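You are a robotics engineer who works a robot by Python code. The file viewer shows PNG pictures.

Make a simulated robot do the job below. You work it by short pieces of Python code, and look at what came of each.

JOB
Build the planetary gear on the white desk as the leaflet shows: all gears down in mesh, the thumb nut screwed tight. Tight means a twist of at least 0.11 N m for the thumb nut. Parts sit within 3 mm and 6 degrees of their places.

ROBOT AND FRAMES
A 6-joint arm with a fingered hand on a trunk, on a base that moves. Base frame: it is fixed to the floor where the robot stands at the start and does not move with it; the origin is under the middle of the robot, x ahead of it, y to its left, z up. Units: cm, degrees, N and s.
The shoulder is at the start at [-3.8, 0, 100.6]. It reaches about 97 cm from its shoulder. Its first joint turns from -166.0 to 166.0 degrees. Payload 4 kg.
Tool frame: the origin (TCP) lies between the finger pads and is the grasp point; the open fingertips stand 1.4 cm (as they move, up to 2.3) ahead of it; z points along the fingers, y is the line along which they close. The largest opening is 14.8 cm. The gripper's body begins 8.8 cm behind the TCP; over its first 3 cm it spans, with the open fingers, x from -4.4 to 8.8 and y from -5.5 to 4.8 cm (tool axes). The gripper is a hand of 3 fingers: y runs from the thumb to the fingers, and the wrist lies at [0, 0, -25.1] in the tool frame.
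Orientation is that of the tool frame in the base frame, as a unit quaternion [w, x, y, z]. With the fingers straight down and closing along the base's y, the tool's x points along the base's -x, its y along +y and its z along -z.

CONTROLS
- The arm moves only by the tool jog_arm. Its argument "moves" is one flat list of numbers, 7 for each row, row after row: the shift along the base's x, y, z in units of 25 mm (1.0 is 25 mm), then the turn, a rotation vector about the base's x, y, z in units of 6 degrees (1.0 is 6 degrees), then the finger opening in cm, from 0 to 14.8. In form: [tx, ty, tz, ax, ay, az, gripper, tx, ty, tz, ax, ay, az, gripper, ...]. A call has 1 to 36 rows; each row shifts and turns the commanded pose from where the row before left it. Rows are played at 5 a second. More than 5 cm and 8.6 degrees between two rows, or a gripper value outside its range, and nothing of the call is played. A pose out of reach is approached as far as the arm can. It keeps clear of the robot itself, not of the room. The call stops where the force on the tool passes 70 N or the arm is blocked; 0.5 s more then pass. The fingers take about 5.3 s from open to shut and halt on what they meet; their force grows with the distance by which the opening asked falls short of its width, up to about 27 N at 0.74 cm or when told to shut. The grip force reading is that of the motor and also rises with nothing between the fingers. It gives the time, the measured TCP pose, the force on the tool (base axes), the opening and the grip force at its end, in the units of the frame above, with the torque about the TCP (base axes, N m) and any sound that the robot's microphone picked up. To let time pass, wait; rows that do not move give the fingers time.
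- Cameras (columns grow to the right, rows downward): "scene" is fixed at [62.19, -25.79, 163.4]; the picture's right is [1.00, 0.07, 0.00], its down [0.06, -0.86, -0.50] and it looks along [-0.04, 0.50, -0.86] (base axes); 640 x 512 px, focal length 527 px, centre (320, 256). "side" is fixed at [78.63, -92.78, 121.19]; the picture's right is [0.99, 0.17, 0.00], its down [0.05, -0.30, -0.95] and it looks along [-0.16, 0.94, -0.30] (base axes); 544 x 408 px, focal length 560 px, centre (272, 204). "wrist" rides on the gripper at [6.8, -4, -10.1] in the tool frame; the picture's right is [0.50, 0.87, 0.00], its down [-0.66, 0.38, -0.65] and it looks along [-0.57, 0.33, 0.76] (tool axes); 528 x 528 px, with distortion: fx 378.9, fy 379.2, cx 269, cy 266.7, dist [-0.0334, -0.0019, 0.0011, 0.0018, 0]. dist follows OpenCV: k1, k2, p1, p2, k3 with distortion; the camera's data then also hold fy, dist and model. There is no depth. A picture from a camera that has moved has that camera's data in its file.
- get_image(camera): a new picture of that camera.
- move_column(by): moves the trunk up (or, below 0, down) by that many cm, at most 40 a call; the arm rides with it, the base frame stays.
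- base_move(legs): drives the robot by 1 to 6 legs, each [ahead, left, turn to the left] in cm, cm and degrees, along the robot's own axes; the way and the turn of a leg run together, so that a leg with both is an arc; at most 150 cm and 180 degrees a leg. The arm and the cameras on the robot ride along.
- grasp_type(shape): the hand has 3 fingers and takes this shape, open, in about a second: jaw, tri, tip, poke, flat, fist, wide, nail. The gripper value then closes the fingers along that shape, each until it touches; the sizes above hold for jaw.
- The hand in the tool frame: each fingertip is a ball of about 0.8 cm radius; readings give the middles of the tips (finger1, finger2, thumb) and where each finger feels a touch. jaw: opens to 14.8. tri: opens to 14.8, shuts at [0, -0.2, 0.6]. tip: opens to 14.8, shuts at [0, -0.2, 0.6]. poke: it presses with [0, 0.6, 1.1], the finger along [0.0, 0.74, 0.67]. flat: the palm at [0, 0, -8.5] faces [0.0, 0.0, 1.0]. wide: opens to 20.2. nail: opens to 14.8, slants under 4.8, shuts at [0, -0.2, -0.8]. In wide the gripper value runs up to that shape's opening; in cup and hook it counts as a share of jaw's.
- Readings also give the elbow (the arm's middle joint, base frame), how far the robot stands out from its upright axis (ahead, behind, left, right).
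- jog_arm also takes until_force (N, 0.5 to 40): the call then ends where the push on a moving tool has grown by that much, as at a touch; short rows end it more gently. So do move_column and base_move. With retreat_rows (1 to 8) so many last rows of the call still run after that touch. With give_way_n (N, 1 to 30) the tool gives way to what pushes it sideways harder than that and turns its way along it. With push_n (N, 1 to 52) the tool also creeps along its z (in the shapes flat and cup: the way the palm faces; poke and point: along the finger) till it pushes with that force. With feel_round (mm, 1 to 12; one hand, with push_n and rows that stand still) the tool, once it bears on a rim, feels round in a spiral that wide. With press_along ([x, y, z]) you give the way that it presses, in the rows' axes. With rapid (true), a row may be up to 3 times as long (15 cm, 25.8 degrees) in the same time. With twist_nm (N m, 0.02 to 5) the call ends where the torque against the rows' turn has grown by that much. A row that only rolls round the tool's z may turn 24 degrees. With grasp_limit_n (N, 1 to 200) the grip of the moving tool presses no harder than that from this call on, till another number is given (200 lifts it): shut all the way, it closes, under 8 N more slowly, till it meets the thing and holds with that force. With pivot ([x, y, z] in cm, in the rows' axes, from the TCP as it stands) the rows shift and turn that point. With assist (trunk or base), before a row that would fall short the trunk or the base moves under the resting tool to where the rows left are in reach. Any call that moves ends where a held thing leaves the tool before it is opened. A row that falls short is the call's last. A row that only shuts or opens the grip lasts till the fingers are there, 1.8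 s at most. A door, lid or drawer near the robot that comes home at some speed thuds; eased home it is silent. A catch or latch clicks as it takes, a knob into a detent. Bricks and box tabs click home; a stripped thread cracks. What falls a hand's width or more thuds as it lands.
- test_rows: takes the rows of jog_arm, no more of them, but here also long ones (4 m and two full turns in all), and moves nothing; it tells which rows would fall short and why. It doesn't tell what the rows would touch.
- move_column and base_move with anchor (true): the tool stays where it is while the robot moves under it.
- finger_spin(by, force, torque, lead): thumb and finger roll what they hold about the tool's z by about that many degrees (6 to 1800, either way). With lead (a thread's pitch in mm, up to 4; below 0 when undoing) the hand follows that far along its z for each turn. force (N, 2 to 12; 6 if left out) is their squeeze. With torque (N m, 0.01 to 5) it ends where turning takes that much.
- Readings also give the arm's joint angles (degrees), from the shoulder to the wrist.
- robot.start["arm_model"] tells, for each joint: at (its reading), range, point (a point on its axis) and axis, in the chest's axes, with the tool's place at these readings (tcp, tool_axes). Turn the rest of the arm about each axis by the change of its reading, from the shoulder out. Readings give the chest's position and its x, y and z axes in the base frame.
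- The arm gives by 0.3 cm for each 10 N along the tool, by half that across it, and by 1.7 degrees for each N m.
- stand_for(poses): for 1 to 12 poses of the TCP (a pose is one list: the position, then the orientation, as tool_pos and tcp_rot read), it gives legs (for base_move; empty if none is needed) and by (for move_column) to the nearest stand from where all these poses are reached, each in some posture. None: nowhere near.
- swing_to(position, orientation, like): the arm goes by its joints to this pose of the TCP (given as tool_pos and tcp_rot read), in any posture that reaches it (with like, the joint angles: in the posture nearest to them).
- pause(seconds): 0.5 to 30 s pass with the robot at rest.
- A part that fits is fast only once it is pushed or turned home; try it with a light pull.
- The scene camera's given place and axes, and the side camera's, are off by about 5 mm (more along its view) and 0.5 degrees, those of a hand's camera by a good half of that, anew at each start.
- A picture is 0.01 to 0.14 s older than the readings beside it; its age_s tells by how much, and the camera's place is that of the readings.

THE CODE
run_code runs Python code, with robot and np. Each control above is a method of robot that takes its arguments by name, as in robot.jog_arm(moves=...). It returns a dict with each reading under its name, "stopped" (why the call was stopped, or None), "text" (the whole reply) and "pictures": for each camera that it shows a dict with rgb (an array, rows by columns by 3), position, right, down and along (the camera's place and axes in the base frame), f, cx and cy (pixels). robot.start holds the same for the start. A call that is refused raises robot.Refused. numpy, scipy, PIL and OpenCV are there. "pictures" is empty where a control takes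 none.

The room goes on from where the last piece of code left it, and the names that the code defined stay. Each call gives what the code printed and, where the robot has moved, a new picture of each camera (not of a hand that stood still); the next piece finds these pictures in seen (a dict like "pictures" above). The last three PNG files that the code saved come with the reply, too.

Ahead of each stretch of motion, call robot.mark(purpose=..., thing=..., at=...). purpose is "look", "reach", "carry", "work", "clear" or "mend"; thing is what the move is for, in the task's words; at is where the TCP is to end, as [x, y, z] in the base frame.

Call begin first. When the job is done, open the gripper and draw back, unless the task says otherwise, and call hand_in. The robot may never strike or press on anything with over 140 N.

Request:
begin()

```text
The code runs in /workdir/runs/start0.
clock: 0.0
tool_pos: [27.86, 20.46, 99.05]
tcp_rot: [0.0, 0.0, 1.0, 0.0]
wrist_force: [0.5, -0.7, 0.6]
wrist_torque: [0.02, 0.0, 0.02]
finger_gap: 14.78
grip_force: 0.1
shape: jaw
fingertips: [[7.19, 4.1, 0.61], [-7.04, 4.08, 0.62], [0.11, -8.24, 0.55]]
joint angles: [-37.6, -6.1, 0.0, 116.6, -7.8, 60.9, -49.1]
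elbow: [3.2, 0.3, 137.59]
trunk travel left (down, up): [-15.6, 16.1]
robot x, y, heading: [-0.02, -0.03, 0.2]
stands out: [36.1, 31.5, 33.7, 26.0]
chest position: [-6.71, -0.05, 101.16]
chest axes: [[0.981, 0.0, -0.194], [0.0, 1.0, 0.0], [0.194, 0.0, 0.981]]
at 0 s; pictures: scene, wrist, side
```

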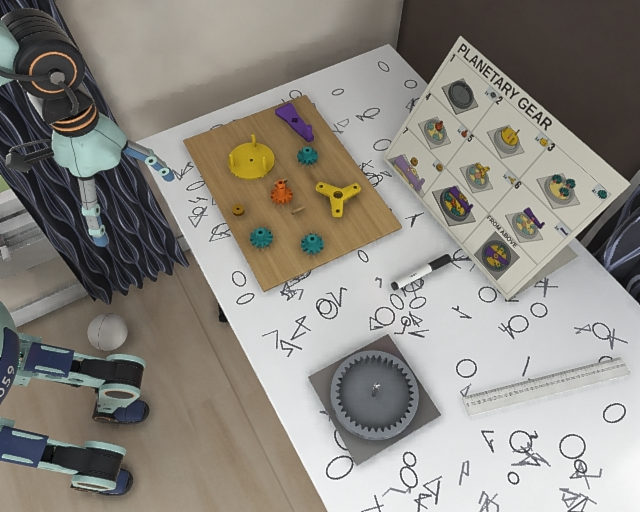

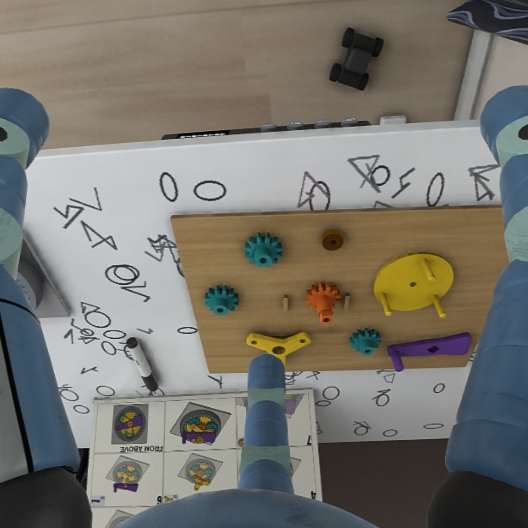

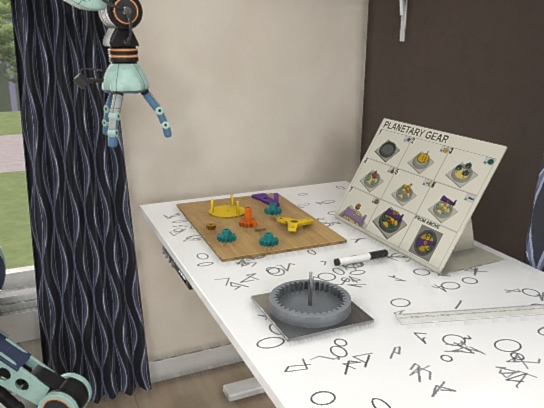

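```python
import cv2, json
from PIL import Image
S=robot.start
print({k:v for k,v in S.items() if k not in('pictures','text')})
for c,p in S['pictures'].items():
    print(c,{k:v for k,v in p.items() if k!='rgb'})
def crop(p,x0,y0,x1,y1,s,name):
    im=p['rgb'] if isinstance(p,dict) else p
    a=cv2.resize(np.ascontiguousarray(im[y0:y1,x0:x1]),None,fx=s,fy=s,interpolation=cv2.INTER_CUBIC)
    Image.fromarray(a).save(name)
P=S['pictures']
crop(P['scene'],380,30,635,305,4,'a.png')
crop(P['scene'],180,90,410,295,5,'b.png')
crop(P['wrist'],160,190,500,400,4,'c.png')
```

```text
{'stopped': None, 'clock': 0.0, 'tool_pos': [27.86, 20.46, 99.05], 'tcp_rot': [0.0, 0.0, 1.0, 0.0], 'wrist_force': [0.5, -0.7, 0.6], 'wrist_torque': [0.02, 0.0, 0.02], 'finger_gap': 14.78, 'grip_force': 0.1, 'shape': 'jaw', 'fingertips': [[7.19, 4.1, 0.61], [-7.04, 4.08, 0.62], [0.11, -8.24, 0.55]], 'joint angles': [-37.6, -6.1, 0.0, 116.6, -7.8, 60.9, -49.1], 'elbow': [3.2, 0.3, 137.59], 'trunk travel left (down, up)': [-15.6, 16.1], 'robot x, y, heading': [-0.02, -0.03, 0.2], 'stands out': [36.1, 31.5, 33.7, 26.0], 'chest position': [-6.71, -0.05, 101.16], 'chest axes': [[0.981, 0.0, -0.194], [0.0, 1.0, 0.0], [0.194, 0.0, 0.981]], 'arm_model': {'at': [-37.64, -6.14, 0.0, 116.61, -7.8, 60.85, -49.08], 'range': [[-164.0, 164.0], [-84.0, 118.0], [0.0, 0.0], [2.0, 147.0], [-164.0, 164.0], [-115.0, 115.0], [-172.0, 172.0]], 'point': [[3.0, 0.0, -16.75], [3.0, 0.0, 0.0], [2.05, -0.73, 11.17], [2.82, -0.14, 37.63], [12.08, 7.0, 37.33], [29.52, 20.45, 29.11], [30.87, 20.45, 22.24]], 'axis': [[0.0, 0.0, -1.0], [-0.6106, 0.7919, 0.0], [0.0, 0.0, 0.0], [-0.6106, 0.7919, 0.0], [0.7419, 0.5721, -0.3497], [-0.6425, 0.7556, -0.1271], [0.194, 0.0, -0.981]], 'slides': [False, False, False, False, False, False, False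], 'tcp': [34.38, 20.45, 4.52], 'tool_axes': [[-0.981, 0.0, -0.194], [0.0, 1.0, 0.0], [0.194, 0.0, -0.981]]}}
scene {'position': array([ 62.19, -25.79, 163.4 ]), 'right': array([0.9974, 0.0724, 0.    ]), 'down': array([ 0.0625, -0.8616, -0.5037]), 'along': array([-0.0365,  0.5024, -0.8639]), 'f': 526.9, 'cx': 320.0, 'cy': 256.0, 'age_s': 0.023}
wrist {'position': array([ 21.01,  16.46, 109.16]), 'right': array([-4.999e-01,  8.661e-01, -5.000e-04]), 'down': array([0.6555, 0.3787, 0.6533]), 'along': array([ 0.566 ,  0.3262, -0.7571]), 'f': 378.9, 'cx': 269.0, 'cy': 266.7, 'fy': 379.2, 'dist': array([-0.0334, -0.0019,  0.0011,  0.0018,  0.    ]), 'model': 'radial', 'age_s': 0.022}
side {'position': array([ 78.63, -92.78, 121.19]), 'right': array([0.9853, 0.171 , 0.    ]), 'down': array([ 0.052 , -0.2994, -0.9527]), 'along': array([-0.1629,  0.9387, -0.3039]), 'f': 560.5, 'cx': 272.0, 'cy': 204.0, 'age_s': 0.036}
at 0 s; pictures: a.png, b.png, c.png
```

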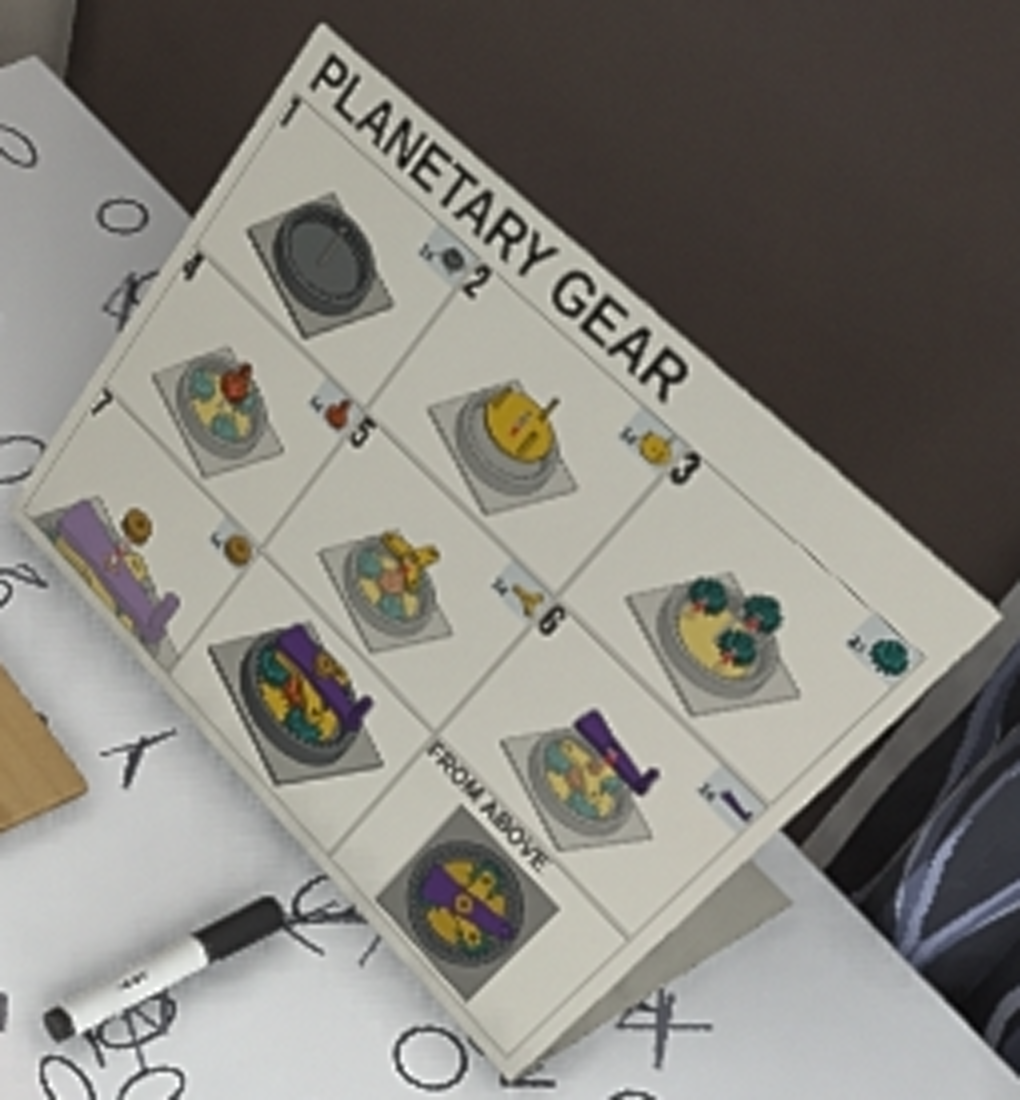

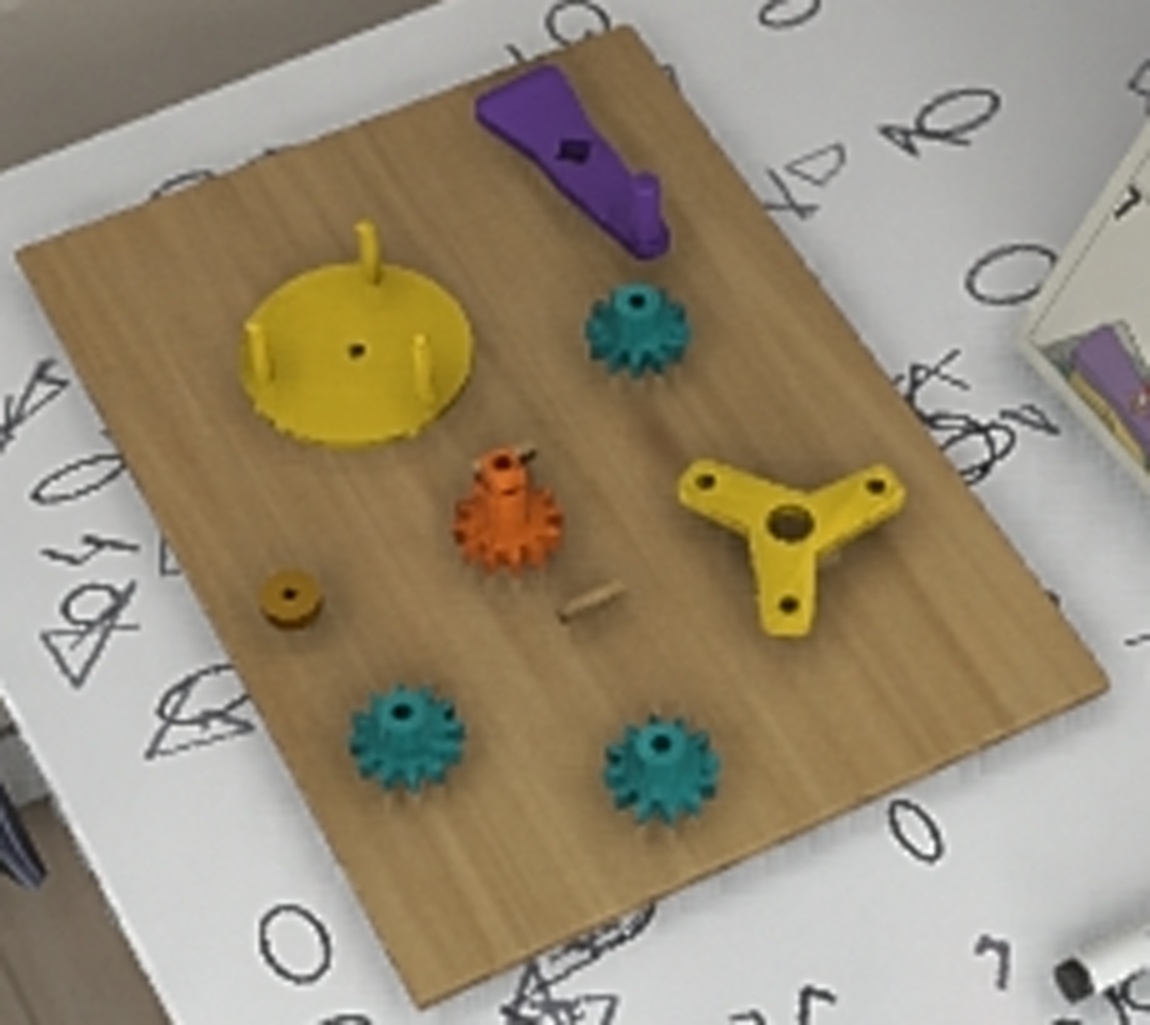

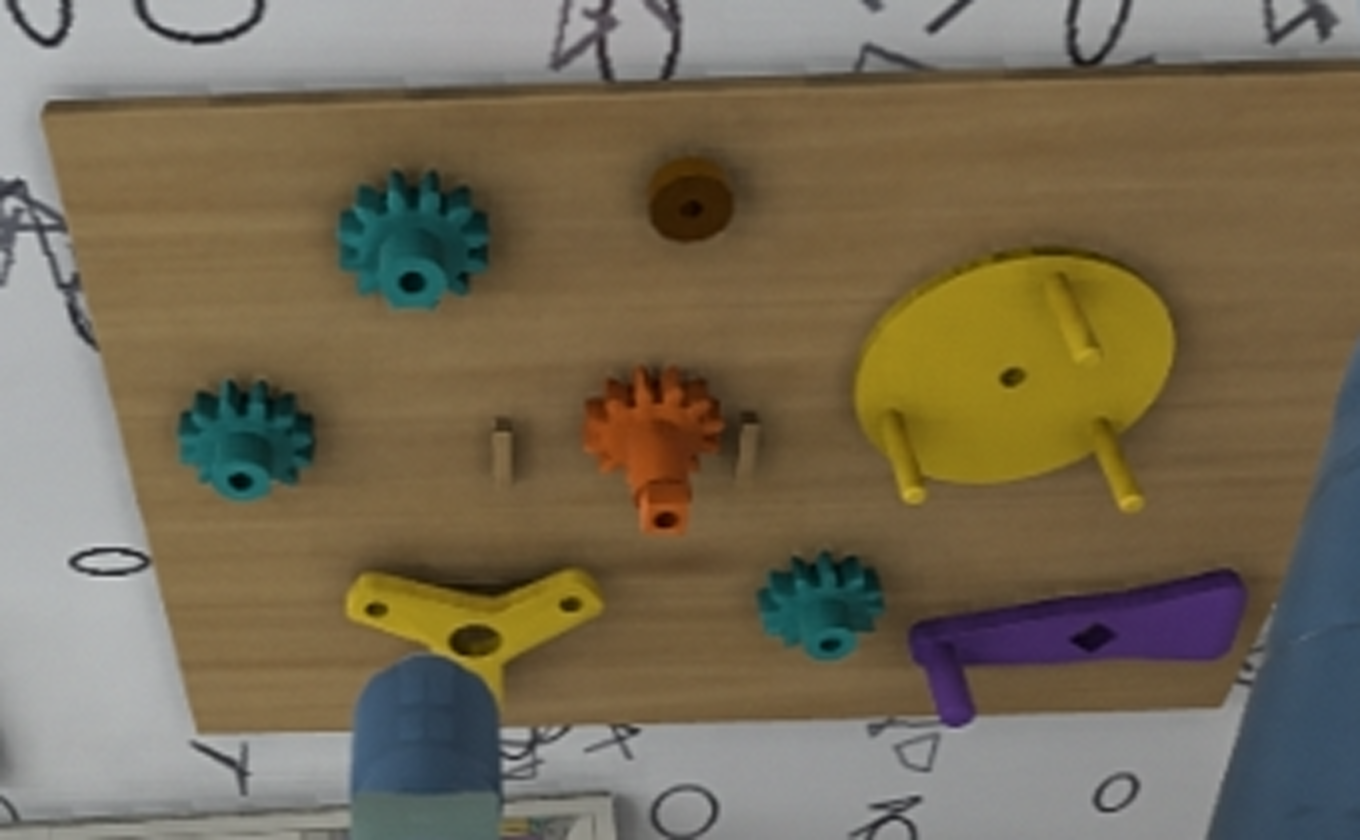

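```python
def avg(cam,n=6):
    L=[robot.get_image(camera=cam)['pictures'][cam] for _ in range(n)]
    p=dict(L[-1]); p['rgb']=np.clip(np.mean([l['rgb'].astype(float) for l in L],0)+.5,0,255).astype(np.uint8); return p
r=robot.get_image(camera='scene'); print(r['text'])
P0={c:avg(c) for c in('scene','side','wrist')}
print(robot.get_image(camera='scene')['text'])
src=np.float32([[380+322/4,30+22/4],[380+1000/4,30+617/4],[380+511/4,30+1080/4],[380+18/4,30+512/4]])
dst=np.float32([[0,0],[1400,0],[1400,1000],[0,1000]])
H=cv2.getPerspectiveTransform(src,dst)
Image.fromarray(cv2.warpPerspective(P0['scene']['rgb'],H,(1400,1000),flags=cv2.INTER_LANCZOS4)).save('a.png')
crop(P0['side'],170,180,390,345,6,'b.png')
crop(P0['scene'],300,325,450,470,7,'c.png')
```

```text
taken
taken
at 0 s; pictures: a.png, b.png, c.png
```

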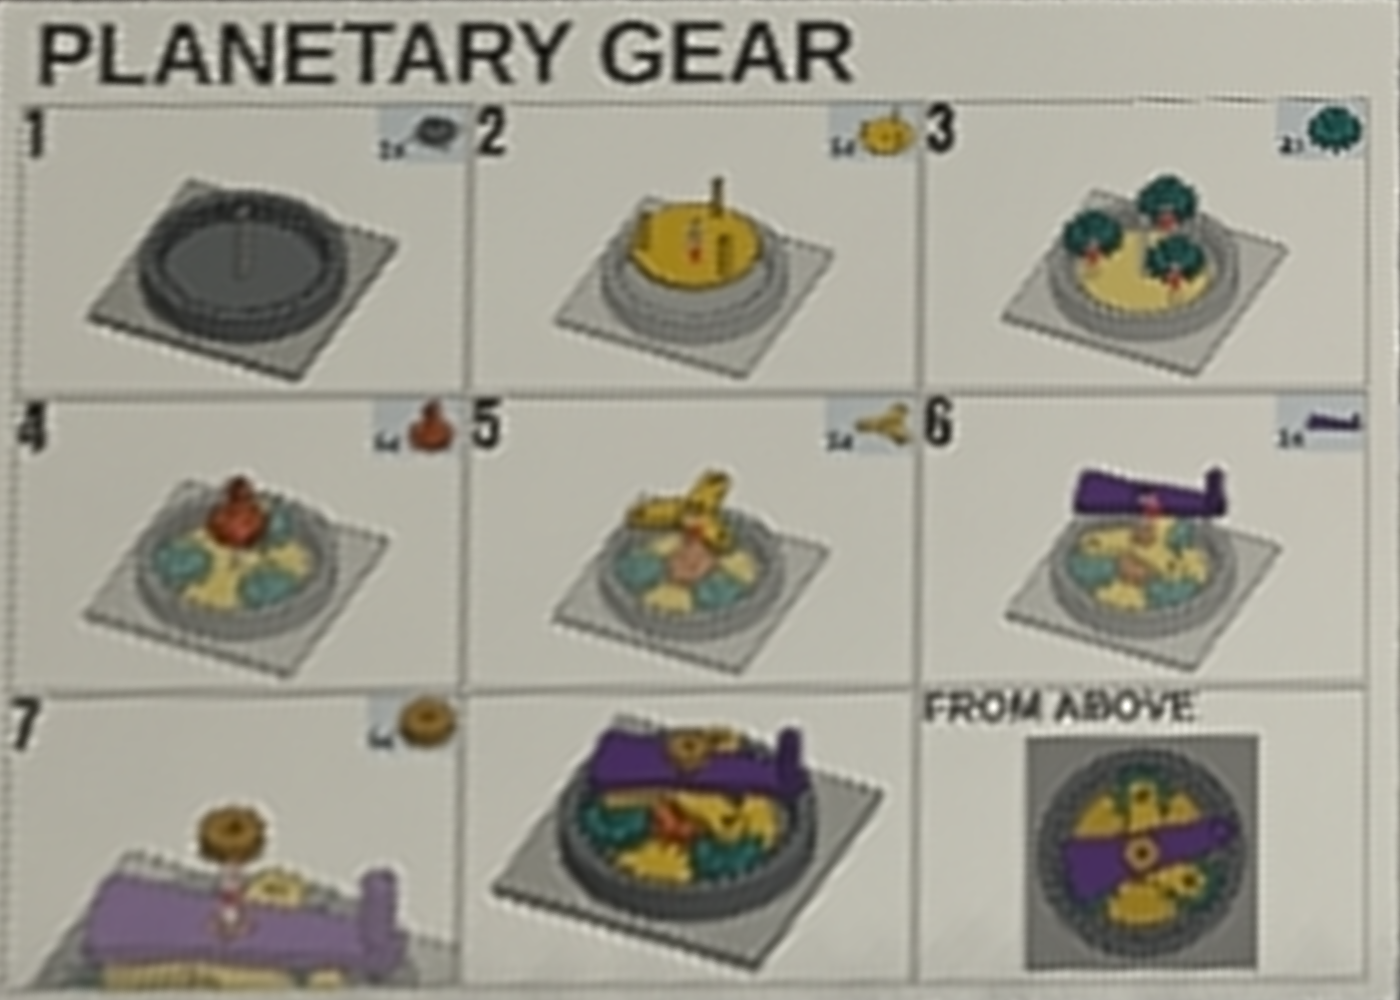

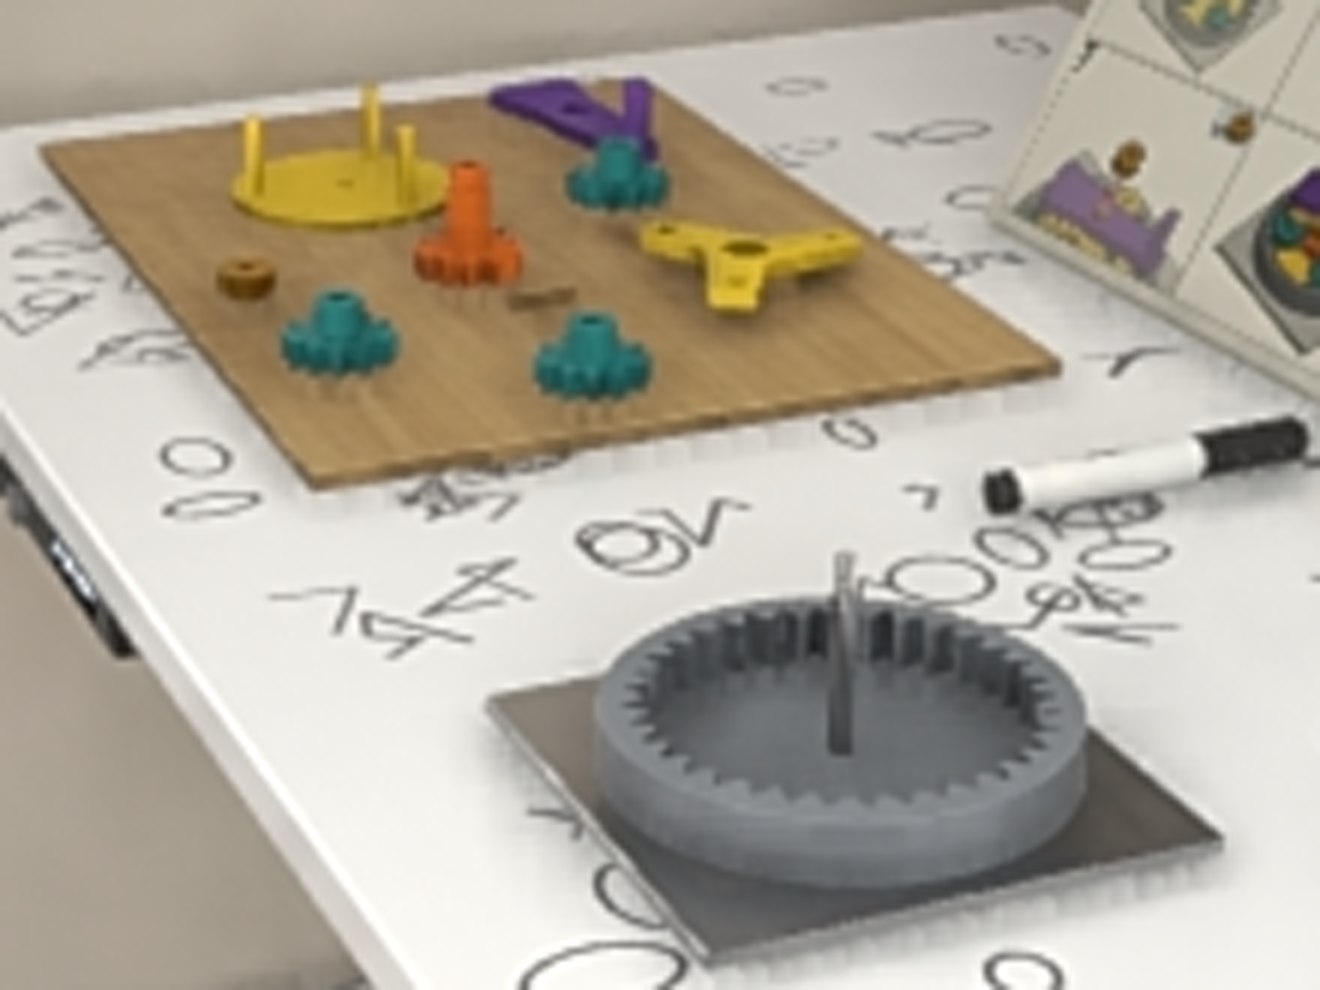

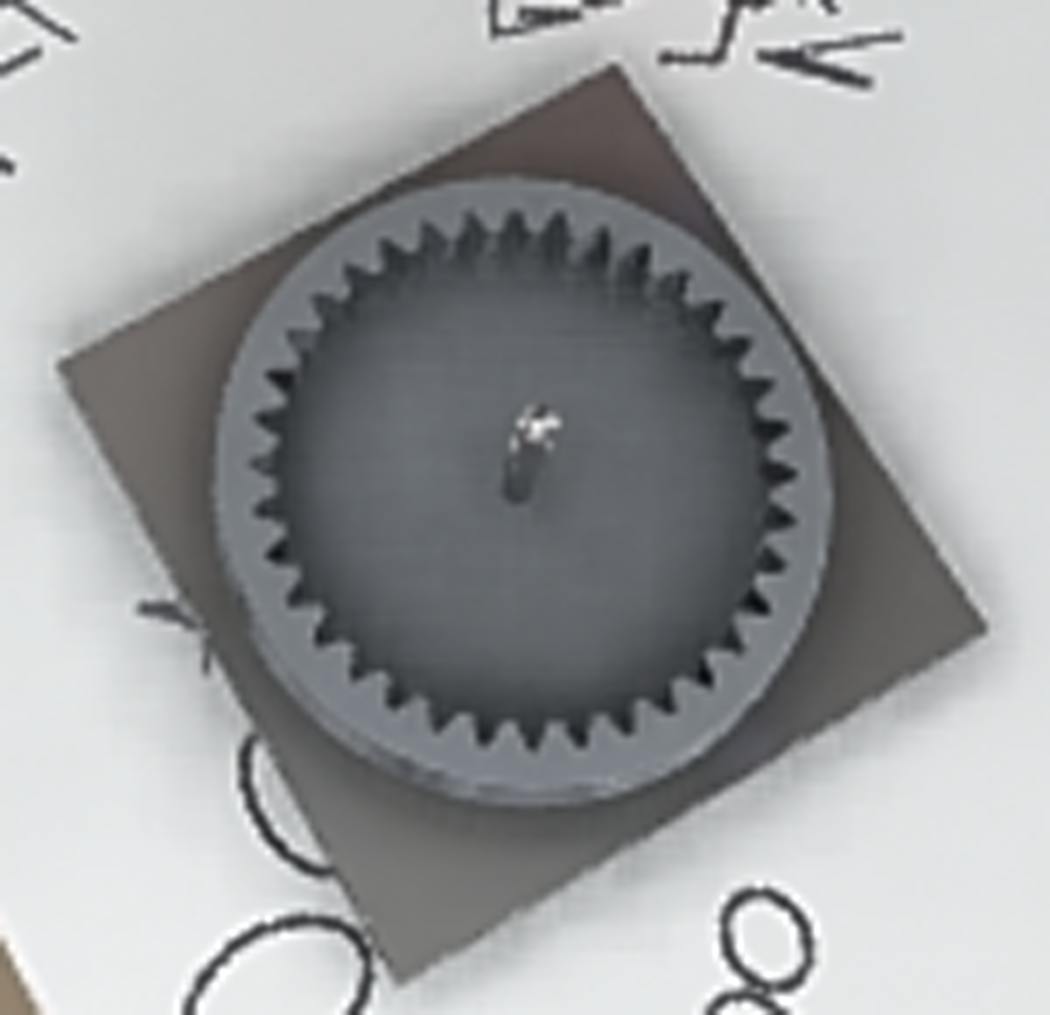

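```python
from scipy.spatial.transform import Rotation as Rot
from scipy.optimize import least_squares
np.set_printoptions(precision=2,suppress=True,linewidth=160)
def camR(p):
    M=np.array([p['right'],p['down'],p['along']]).T
    U,_,Vt=np.linalg.svd(M); return U@Vt
def mk(p,d=None):
    R=camR(p); t=np.array(p['position'],float)
    if d is not None:
        t=t+R@d[:3]; R=R@Rot.from_rotvec(np.radians(d[3:6])).as_matrix()
    return dict(R=R,t=t,fx=p['f'],fy=p.get('fy',p['f']),cx=p['cx'],cy=p['cy'],dist=np.array(p.get('dist',np.zeros(5)),float),rgb=p.get('rgb'))
def proj(c,X):
    X=np.asarray(X,float); q=(X-c['t'])@c['R']
    x=q[...,0]/q[...,2]; y=q[...,1]/q[...,2]
    k1,k2,p1,p2,k3=c['dist']; r2=x*x+y*y; f=1+k1*r2+k2*r2*r2
    xd=x*f+2*p1*x*y+p2*(r2+2*x*x); yd=y*f+p1*(r2+2*y*y)+2*p2*x*y
    return np.stack([c['fx']*xd+c['cx'],c['fy']*yd+c['cy']],-1)
def ray(c,uv):
    uv=np.asarray(uv,float)
    xd=(uv[...,0]-c['cx'])/c['fx']; yd=(uv[...,1]-c['cy'])/c['fy']; x,y=xd.copy(),yd.copy()
    k1,k2,p1,p2,k3=c['dist']
    for _ in range(10):
        r2=x*x+y*y; f=1+k1*r2+k2*r2*r2
        x,y=(xd-2*p1*x*y-p2*(r2+2*x*x))/f,(yd-p1*(r2+2*y*y)-2*p2*x*y)/f
    d=np.stack([x,y,np.ones_like(x)],-1)@c['R'].T
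    return d/np.linalg.norm(d,axis=-1,keepdims=True)
def onz(c,uv,z):
    d=ray(c,uv); return c['t']+d*((z-c['t'][2])/d[...,2])[...,None]
def tri(obs):
    A=np.zeros((3,3));b=np.zeros(3)
    for c,uv in obs:
        d=ray(c,uv);M=np.eye(3)-np.outer(d,d);A+=M;b+=M@c['t']
    return np.linalg.solve(A,b)
sc=lambda u,v:(180+u/5,90+v/5); wr=lambda u,v:(160+u/4,190+v/4); sd=lambda u,v:(170+u/6,180+v/6); sh=lambda u,v:(300+u/7,325+v/7)
O={'carH':(sc(357,351),wr(1013,377),sd(347,183)),
'pinA':(sc(256,328),wr(1088,353),sd(253,120)),'pinB':(sc(365,227),wr(1131,503),sd(371,87)),'pinC':(sc(421,340),wr(914,494),sd(407,128)),
'nut':(sc(290,594),wr(692,208),sd(247,267)),'sun':(sc(502,462),wr(665,519),sd(468,165)),
'p1':(sc(402,711),wr(412,282),sd(340,297)),'p2':(sc(661,744),wr(240,481),sd(594,320)),'p3':(sc(637,301),wr(830,644),sd(619,143)),
'spC':(sc(790,523),wr(475,639),sd(746,248)),'sp1':(sc(706,482),wr(570,604),sd(665,231)),'sp2':(sc(789,605),wr(376,608),sd(735,280)),'sp3':(sc(876,486),None,sd(832,237)),
'crH':(sc(574,151),wr(1093,636),sd(572,107)),'crK':(sc(645,185),wr(957,712),sd(638,81)),
'b1':(sc(421,1006),wr(44,112),sd(310,481)),'b2':(sc(1110,684),wr(197,733),sd(1060,362)),'b3':(sc(628,25),wr(1222,706),None),'b4':(sc(16,251),None,sd(40,148)),
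'h1':(sh(57,366),None,sd(487,700)),'h2':(sh(616,62),None,None),'h3':(sh(989,628),None,sd(1222,836)),'h4':(sh(402,987),None,sd(708,955)),
'shT':(sh(537,424),None,sd(846,553)),'shB':(sh(517,490),None,sd(840,750))}
O={k:v for k,v in O.items() if sum(x is not None for x in v)>1}
names=['scene','wrist','side']; keys=list(O)
C0=[mk(P0[n]) for n in names]
X0=np.array([tri([(c,np.array(u)) for c,u in zip(C0,O[k]) if u]) for k in keys])
sig=np.array([[.4,.4,.7,.4,.4,.4],[.2,.2,.3,.2,.2,.2],[.4,.4,.7,.4,.4,.4]])
def res(x):
    D=x[:18].reshape(3,6);X=x[18:].reshape(-1,3);r=list((D/sig).ravel())
    C=[mk(P0[n],d) for n,d in zip(names,D)]
    for k,Xk in zip(keys,X):
        for c,u in zip(C,O[k]):
            if u: r+=list((proj(c,Xk)-u)/.35)
    I=lambda ks:X[[keys.index(k) for k in ks],2]
    for g in(['b1','b2','b3','b4'],['p1','p2','p3'],['pinA','pinB','pinC'],['h1','h3','h4'],['spC','sp1','sp2','sp3']):
        z=I(g); r+=list((z-z.mean())/.03)
    return np.array(r)
s=least_squares(res,np.r_[np.zeros(18),X0.ravel()])
D=s.x[:18].reshape(3,6);X=s.x[18:].reshape(-1,3);print(D,s.cost,len(s.fun)-len(s.x))
for k,a,b in zip(keys,X,X0):print(k,a,b)
PT=dict(zip(keys,X)); DC=dict(zip(names,D))
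```

```text
[[ 0.21  0.19  0.24 -0.05 -0.15 -0.02]
 [ 0.04 -0.02 -0.09  0.24 -0.04  0.06]
 [ 0.01 -0.09  0.08  0.05 -0.03 -0.05]] 18.667717388115037 73
carH [41.26 50.31 72.48] [41.37 50.59 72.37]
pinA [37.48 48.33 75.99] [37.58 48.65 75.81]
pinB [41.5  54.41 76.  ] [41.59 54.71 75.88]
pinC [44.76 48.01 76.01] [44.85 48.27 75.97]
nut [40.49 36.43 73.26] [40.57 36.63 73.17]
sun [49.07 41.11 76.79] [49.17 41.35 76.72]
p1 [46.16 30.15 74.55] [46.24 30.33 74.5 ]
p2 [56.59 29.4  74.54] [56.71 29.58 74.47]
p3 [53.66 52.24 74.54] [53.8  52.53 74.45]
spC [61.03 41.24 73.66] [61.18 41.48 73.6 ]
sp1 [57.35 43.15 73.67] [57.47 43.38 73.59]
sp2 [61.21 37.06 73.67] [61.33 37.24 73.67]
sp3 [64.55 43.48 73.67] [64.59 44.28 73.14]
crH [49.7  62.53 72.93] [49.82 62.87 72.84]
crK [53.54 58.05 75.66] [53.68 58.36 75.62]
b1 [48.01 18.66 71.65] [48.08 18.79 71.55]
b2 [74.74 35.52 71.67] [74.88 35.69 71.65]
b3 [51.4  72.48 71.67] [51.53 72.57 71.93]
b4 [24.57 55.72 71.66] [24.28 56.75 71.03]
h1 [58.03  2.26 71.77] [58.    2.63 71.33]
h3 [81.21 -2.56 71.77] [81.33 -2.29 71.39]
h4 [ 67.26 -11.81  71.78] [ 67.28 -11.63  71.5 ]
shT [69.6  -0.48 79.  ] [69.65 -0.19 78.66]
shB [69.63 -0.16 72.28] [69.68  0.13 71.9 ]
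at 0 s; pictures: none, as the robot has not moved
```

```python
CS=mk(P0['scene'],DC['scene']);CW=mk(P0['wrist'],DC['wrist']);CD=mk(P0['side'],DC['side'])
print('desk edge',onz(CS,[[135,142],[230,330],[327,510]],71.3), onz(CW,[[40,152],[480,124]],71.3))
for z in(3,5,7):print('ball',onz(CS,[[108,331],[88,331],[128,331]],z))
print('car',onz(CW,[357,58],2))
print('feet',onz(CS,[[149,410],[133,481],[95,410]],3))
print('knees',tri([(CS,np.array([125,380.])),(CD,np.array([72,392.]))]))
print('deskfoot',onz(CW,[[480,32],[465,118]],2),onz(CD,[[226,392],[260,385]],2))
print('panel',onz(CW,[[165,137],[370,122]],68))
def quat(yaw):
    R=Rot.from_euler('z',yaw,degrees=True)*Rot.from_quat([0,1,0,0]); q=R.as_quat(); return [q[3],q[0],q[1],q[2]]
poses=[[69.6,-.3,74]+quat(0),[73.8,-.3,74]+quat(0),[73.8,-.3,86]+quat(0),[49.7,62.5,73]+quat(0),[49.7,62.5,84]+quat(0),[40.5,36.4,73]+quat(0),[61,41,73]+quat(0)]
print(robot.stand_for(poses=poses)['text'])
crop(P0['scene'],0,0,260,512,3,'a.png')
crop(P0['side'],60,0,200,160,6,'b.png')
crop(P0['side'],198,188,322,254,11,'c.png')
```

```text
desk edge [[ 13.41  54.71  71.3 ]
 [ 42.71  10.31  71.3 ]
 [ 62.78 -18.6   71.3 ]] [[47.3   3.51 71.3 ]
 [22.07 41.58 71.3 ]]
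ball [[-11.45  33.95   3.  ]
 [-17.94  33.47   3.  ]
 [ -4.96  34.42   3.  ]]
ball [[-10.53  33.2    5.  ]
 [-16.94  32.73   5.  ]
 [ -4.12  33.67   5.  ]]
ball [[ -9.61  32.45   7.  ]
 [-15.93  31.99   7.  ]
 [ -3.28  32.92   7.  ]]
car [28.5  46.62  2.  ]
feet [[ 7.86  9.92  3.  ]
 [ 8.05 -9.91  3.  ]
 [-8.35  8.72  3.  ]]
knees [13.65  8.19 40.41]
deskfoot [[ 8.24 69.17  2.  ]
 [25.17 82.44  2.  ]] [[35.21 65.23  2.  ]
 [45.9  71.08  2.  ]]
panel [[40.81 14.49 68.  ]
 [28.14 33.21 68.  ]]
legs: [[37.5, 7.5, 0.0]]
by: 10.0
at 0 s; pictures: scene, wrist, side, a.png, b.png, c.png
```

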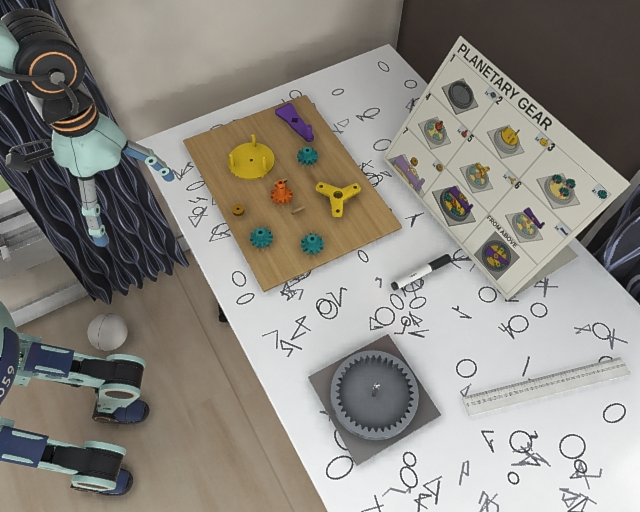

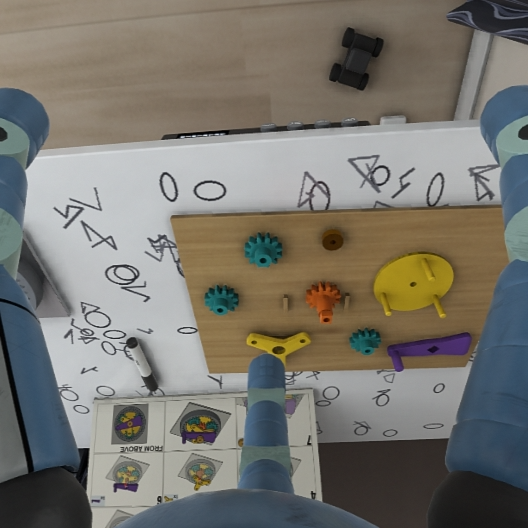

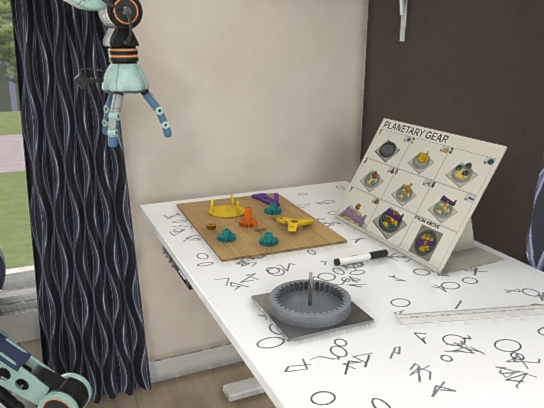

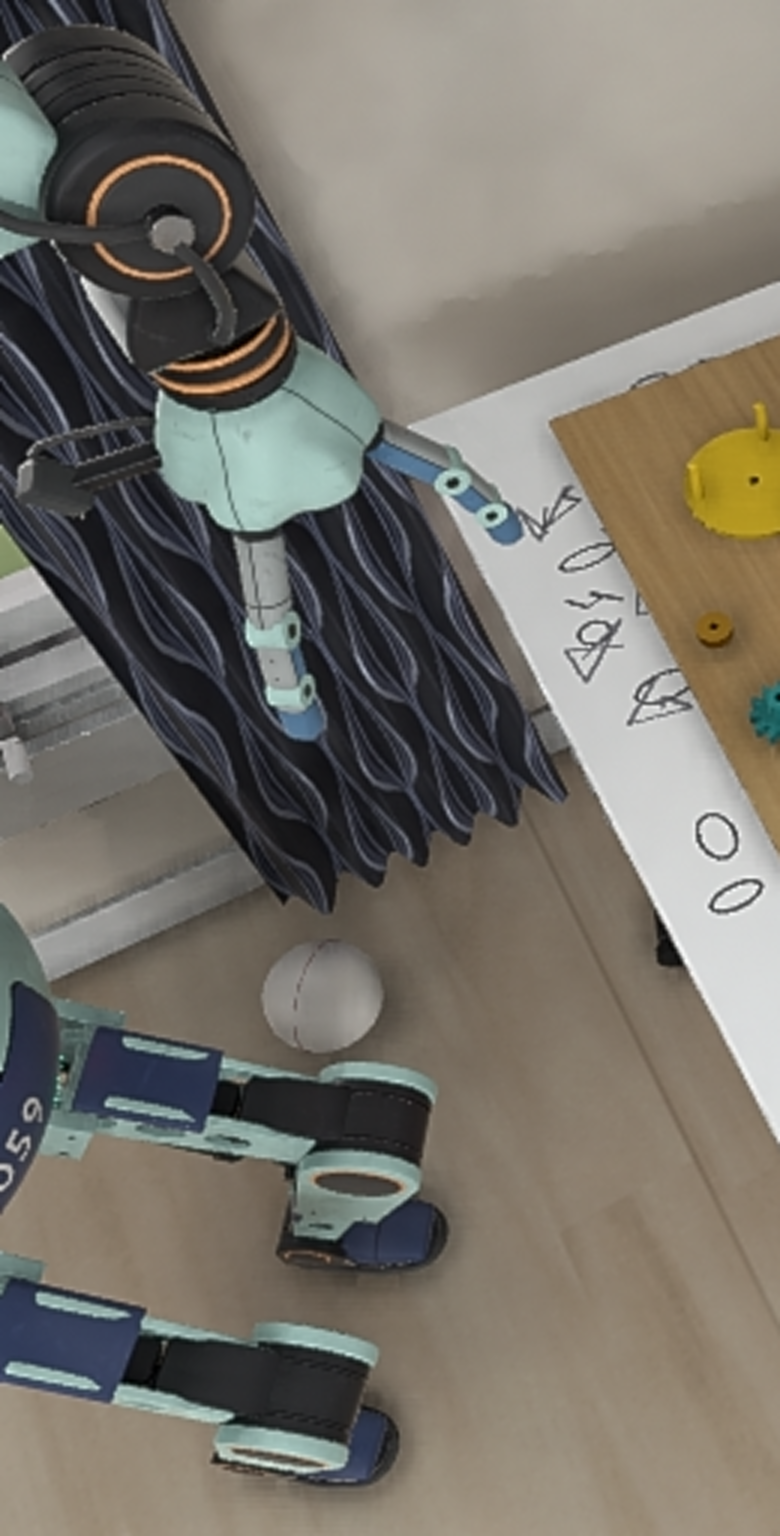

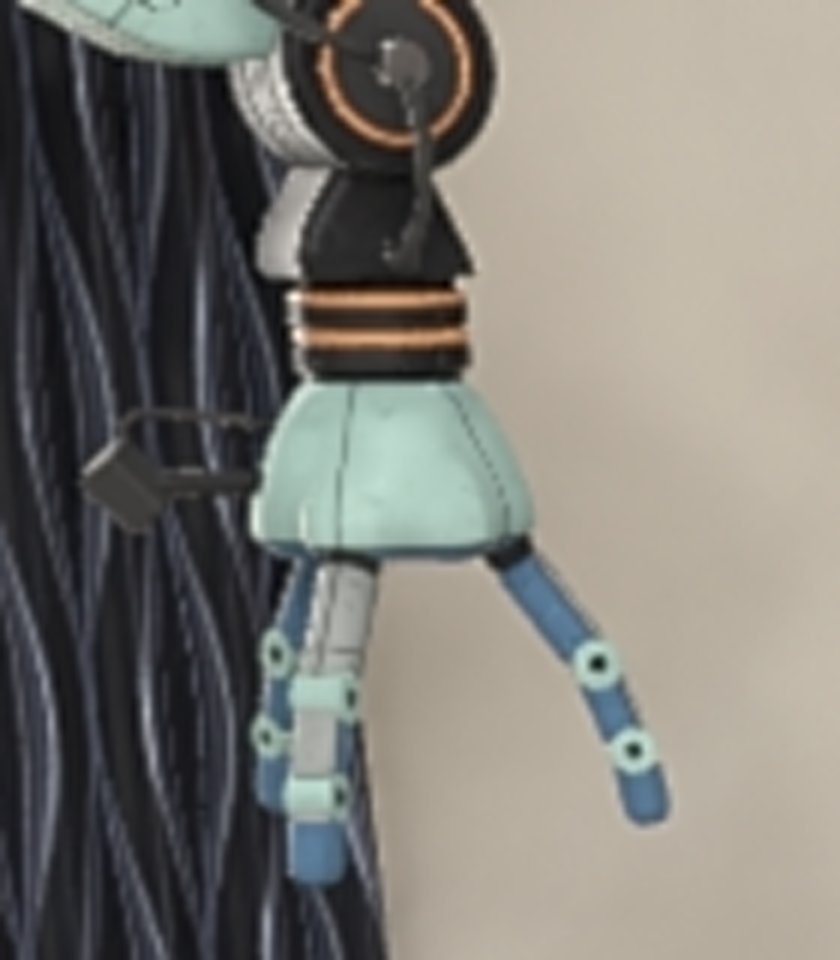

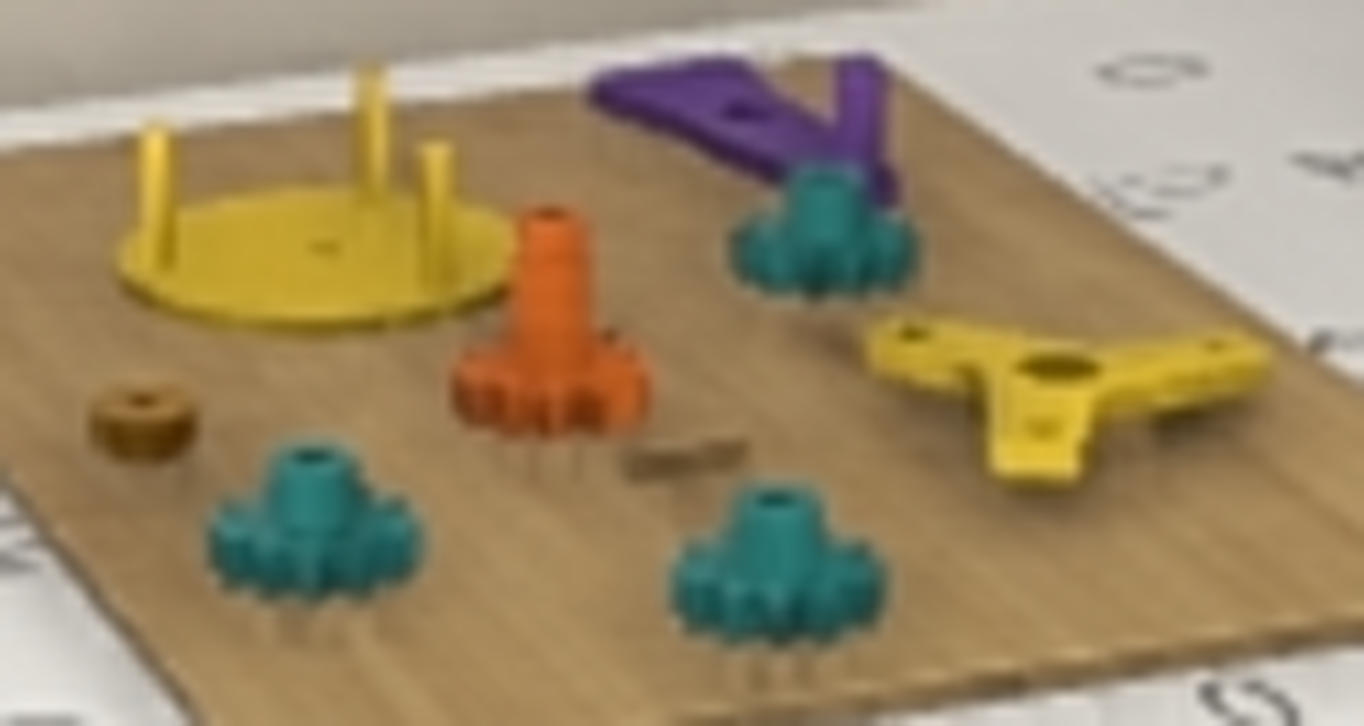

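```python
AM=S['arm_model']
def fk(q):
    T=np.eye(4)
    for i in range(7):
        a=np.array(AM['axis'][i],float)
        if np.linalg.norm(a)<.5: continue
        R=Rot.from_rotvec(a/np.linalg.norm(a)*np.radians(q[i]-AM['at'][i])).as_matrix();p=np.array(AM['point'][i])
        M=np.eye(4);M[:3,:3]=R;M[:3,3]=p-R@p;T=T@M
    return T[:3,:3]@np.array(AM['tcp'])+T[:3,3],T[:3,:3]@np.array(AM['tool_axes']).T
def Ryaw(y): return (Rot.from_euler('z',y,degrees=True)*Rot.from_quat([0,1,0,0])).as_matrix()
def Rz(y): return Rot.from_euler('z',y,degrees=True).as_matrix()
def ik(pos,yaw,stand,q0=None):
    cp=Rz(stand[2])@np.array(S['chest position'])+[stand[0],stand[1],0];cR=Rz(stand[2])@np.array(S['chest axes']).T
    def f(x):
        p,R=fk(np.insert(x,2,0));return np.r_[cp+cR@p-pos,30*Rot.from_matrix(cR@R@Ryaw(yaw).T).as_rotvec()]
    s=least_squares(f,np.delete(AM['at'],2));return s.x,s.cost
for n,p,y in[('car',[41.3,50.3,76],57),('hous',[69.6,-.3,76],3.5),('housHi',[69.6,-.3,86],3.5),('far',[73.2,2,82],0),('crank',[49.7,62.5,73],40),('crankHi',[49.7,62.5,84],40),('nut',[40.5,36.4,73],30),('p1',[46,30,73],30),('sp',[61,41,73],60)]:
    print(n,*ik(np.array(p),y,(16,14,30)))
print('torso',[onz(CS,[20,355],z) for z in(60,70,80)])
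print('curtain',onz(CS,[[110,303],[188,265]],2))
lf=[((380+322/4,30+22/4),(383,117)),((380+1000/4,30+617/4),(507,146)),((380+511/4,30+1080/4),(440,273)),((380+18/4,30+512/4),(335,215))]
for a,b in lf:print('leaflet',tri([(CS,np.array(a)),(CD,np.array(b,float))]))
```

```text
car [-23.7   27.1  109.75  -8.2   33.14 -86.82] 2.830170445155203e-24
hous [  42.9    40.58   85.24   10.5    46.42 -113.13] 3.689546575424822e-21
housHi [  44.24   32.11   82.71    9.24   57.45 -112.2 ] 1.8608864298537845e-17
far [  40.78   39.28   75.51    8.69   56.99 -105.  ] 1.1831339633032045e-26
crank [-24.    47.33  72.6   -5.92  49.97 -72.6 ] 2.6338341757084008e-28
crankHi [-24.83  38.12  70.93  -5.35  60.87 -72.98] 8.3502938985614e-19
nut [-11.31  21.58 130.81  -7.58  16.78 -71.65] 1.704164416648076e-28
p1 [  1.67  21.96 129.2    1.07  17.65 -92.67] 7.334918730284859e-24
sp [  -0.96   38.41   90.07   -0.29   40.32 -118.85] 2.078610436932291e-21
torso [array([-1.66,  6.21, 60.  ]), array([ 4.56,  3.1 , 70.  ]), array([10.77, -0.01, 80.  ])]
curtain [[-14.02  44.26   2.  ]
 [  9.25  60.66   2.  ]]
leaflet [82.3  62.22 97.73]
leaflet [106.99  28.84  97.38]
leaflet [94.94 20.24 71.48]
leaflet [70.76 53.53 71.88]
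at 0 s; pictures: none, as the robot has not moved
```

```python
LOG=[]
def show(r):
    global LAST
    LAST=r;LOG.append(r);print(r['text']);return r
robot.mark(purpose='reach',thing='planet carrier',at=[29.9,45.6,99])
r=show(robot.base_move(legs=[[19.3,9.5,30]]))
```

```text
clock: 6.0
tool_pos: [30.89, 38.58, 98.98]
tcp_rot: [0.0, -0.185, 0.983, 0.0]
wrist_force: [0.2, -0.6, -0.1]
wrist_torque: [-0.03, -0.01, -0.02]
finger_gap: 14.78
grip_force: 0.1
shape: jaw
fingertips: [[7.19, 4.1, 0.61], [-7.04, 4.08, 0.62], [0.11, -8.24, 0.55]]
joint angles: [-37.6, -6.1, 0.0, 116.6, -7.8, 60.9, -49.1]
elbow: [15.53, 10.36, 137.61]
trunk travel left (down, up): [-15.6, 16.1]
robot x, y, heading: [12.61, 9.11, 21.3]
stands out: [36.1, 31.5, 33.7, 26.0]
chest position: [6.16, 6.86, 101.16]
chest axes: [[0.9136, 0.3574, -0.194], [-0.3644, 0.9313, 0.0], [0.1807, 0.0707, 0.981]]
stops so far: 1
stopped in leg 1: the robot was blocked (the scanner: something stands in the base's way); the commanded pose is now the measured one
at 6 s; pictures: scene, wrist, side
```

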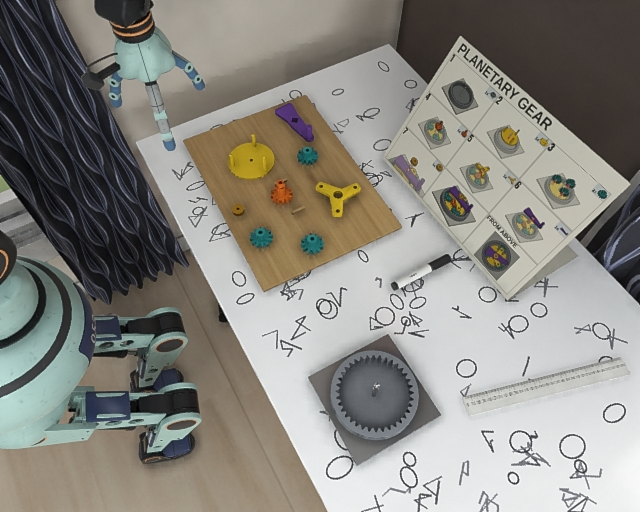

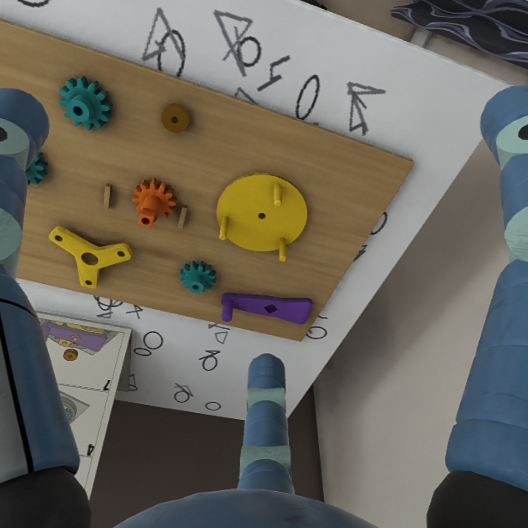

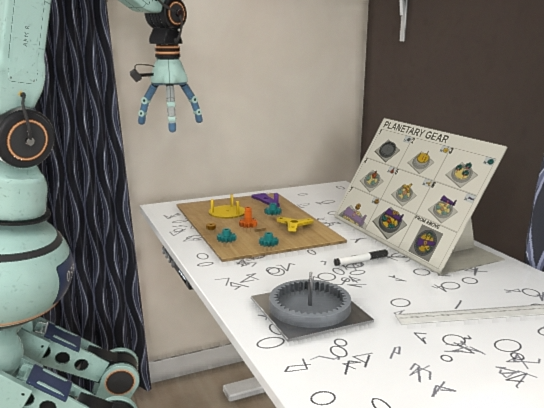

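```python
st=(12.61,9.11,21.3)
def curR(r=None):
    q=(r or LAST)['tcp_rot'];return Rot.from_quat([q[1],q[2],q[3],q[0]]).as_matrix()
def yawof(R): return np.degrees(np.arctan2(-R[0,1],R[1,1]))
for n,p,y in[('car',[41.3,50.3,76],57),('housHi',[69.6,-.3,86],3.5),('far',[73.2,2,82],0),('crank',[49.7,62.5,73],40),('crankHi',[49.7,62.5,81],40),('nut',[40.5,36.4,73],30),('sp',[61,41,73],60)]:
    print(n,*ik(np.array(p),y,st))
    d=(np.array(p)-LAST['tool_pos'])/2.5
    print(robot.test_rows(moves=[*d,0,0,(y-21.3)/6,10])['text'])
W1=avg('wrist'); print({k:v for k,v in W1.items() if k!='rgb'})
crop(W1,30,65,330,335,4,'a.png')
```

```text
car [-32.18  33.72  97.13  -9.25  40.   -86.91] 1.288568799418172e-25
every row is in reach
fingertips at the last pose, as now bent (base frame): [[34.0, 46.5, 75.4], [41.7, 58.5, 75.4], [48.2, 45.8, 75.4]]
housHi [  30.28   34.81   74.63    6.42   61.01 -105.13] 1.0201950864231813e-23
every row is in reach
fingertips at the last pose, as now bent (base frame): [[62.3, 3.3, 85.4], [76.4, 4.2, 85.4], [70.1, -8.5, 85.4]]
far [ 27.34  42.83  65.62   5.8   61.7  -98.36] 3.766752595309633e-20
every row is in reach
fingertips at the last pose, as now bent (base frame): [[66.1, 6.1, 81.4], [80.3, 6.1, 81.4], [73.2, -6.2, 81.4]]
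crank [-32.46  58.11  51.17  -6.81  61.41 -73.47] 1.0378430222501746e-22
every row is in reach
fingertips at the last pose, as now bent (base frame): [[41.6, 61.0, 72.4], [52.5, 70.2, 72.4], [55.0, 56.2, 72.4]]
crankHi [-33.18  51.84  50.34  -6.55  68.55 -73.63] 1.3161096153056105e-25
every row is in reach
fingertips at the last pose, as now bent (base frame): [[41.6, 61.0, 80.4], [52.5, 70.2, 80.4], [55.0, 56.2, 80.4]]
nut [-21.28  26.25 120.12 -10.16  23.52 -68.46] 9.887488336617598e-20
every row is in reach
fingertips at the last pose, as now bent (base frame): [[32.3, 36.4, 72.4], [44.6, 43.5, 72.4], [44.6, 29.3, 72.4]]
sp [ -11.52   45.39   75.24   -2.97   48.44 -115.43] 2.0387718583211077e-24
every row is in reach
fingertips at the last pose, as now bent (base frame): [[53.9, 36.9, 72.4], [61.0, 49.2, 72.4], [68.1, 36.9, 72.4]]
{'position': array([ 25.92,  32.48, 109.1 ]), 'right': array([-0.78,  0.62,  0.  ]), 'down': array([0.47, 0.59, 0.65]), 'along': array([ 0.41,  0.51, -0.76]), 'f': 378.9, 'cx': 269.0, 'cy': 266.7, 'fy': 379.2, 'dist': array([-0.03, -0.  ,  0.  ,  0.  ,  0.  ]), 'model': 'radial', 'age_s': 0.026}
at 6 s; pictures: scene, wrist, side, a.png
```

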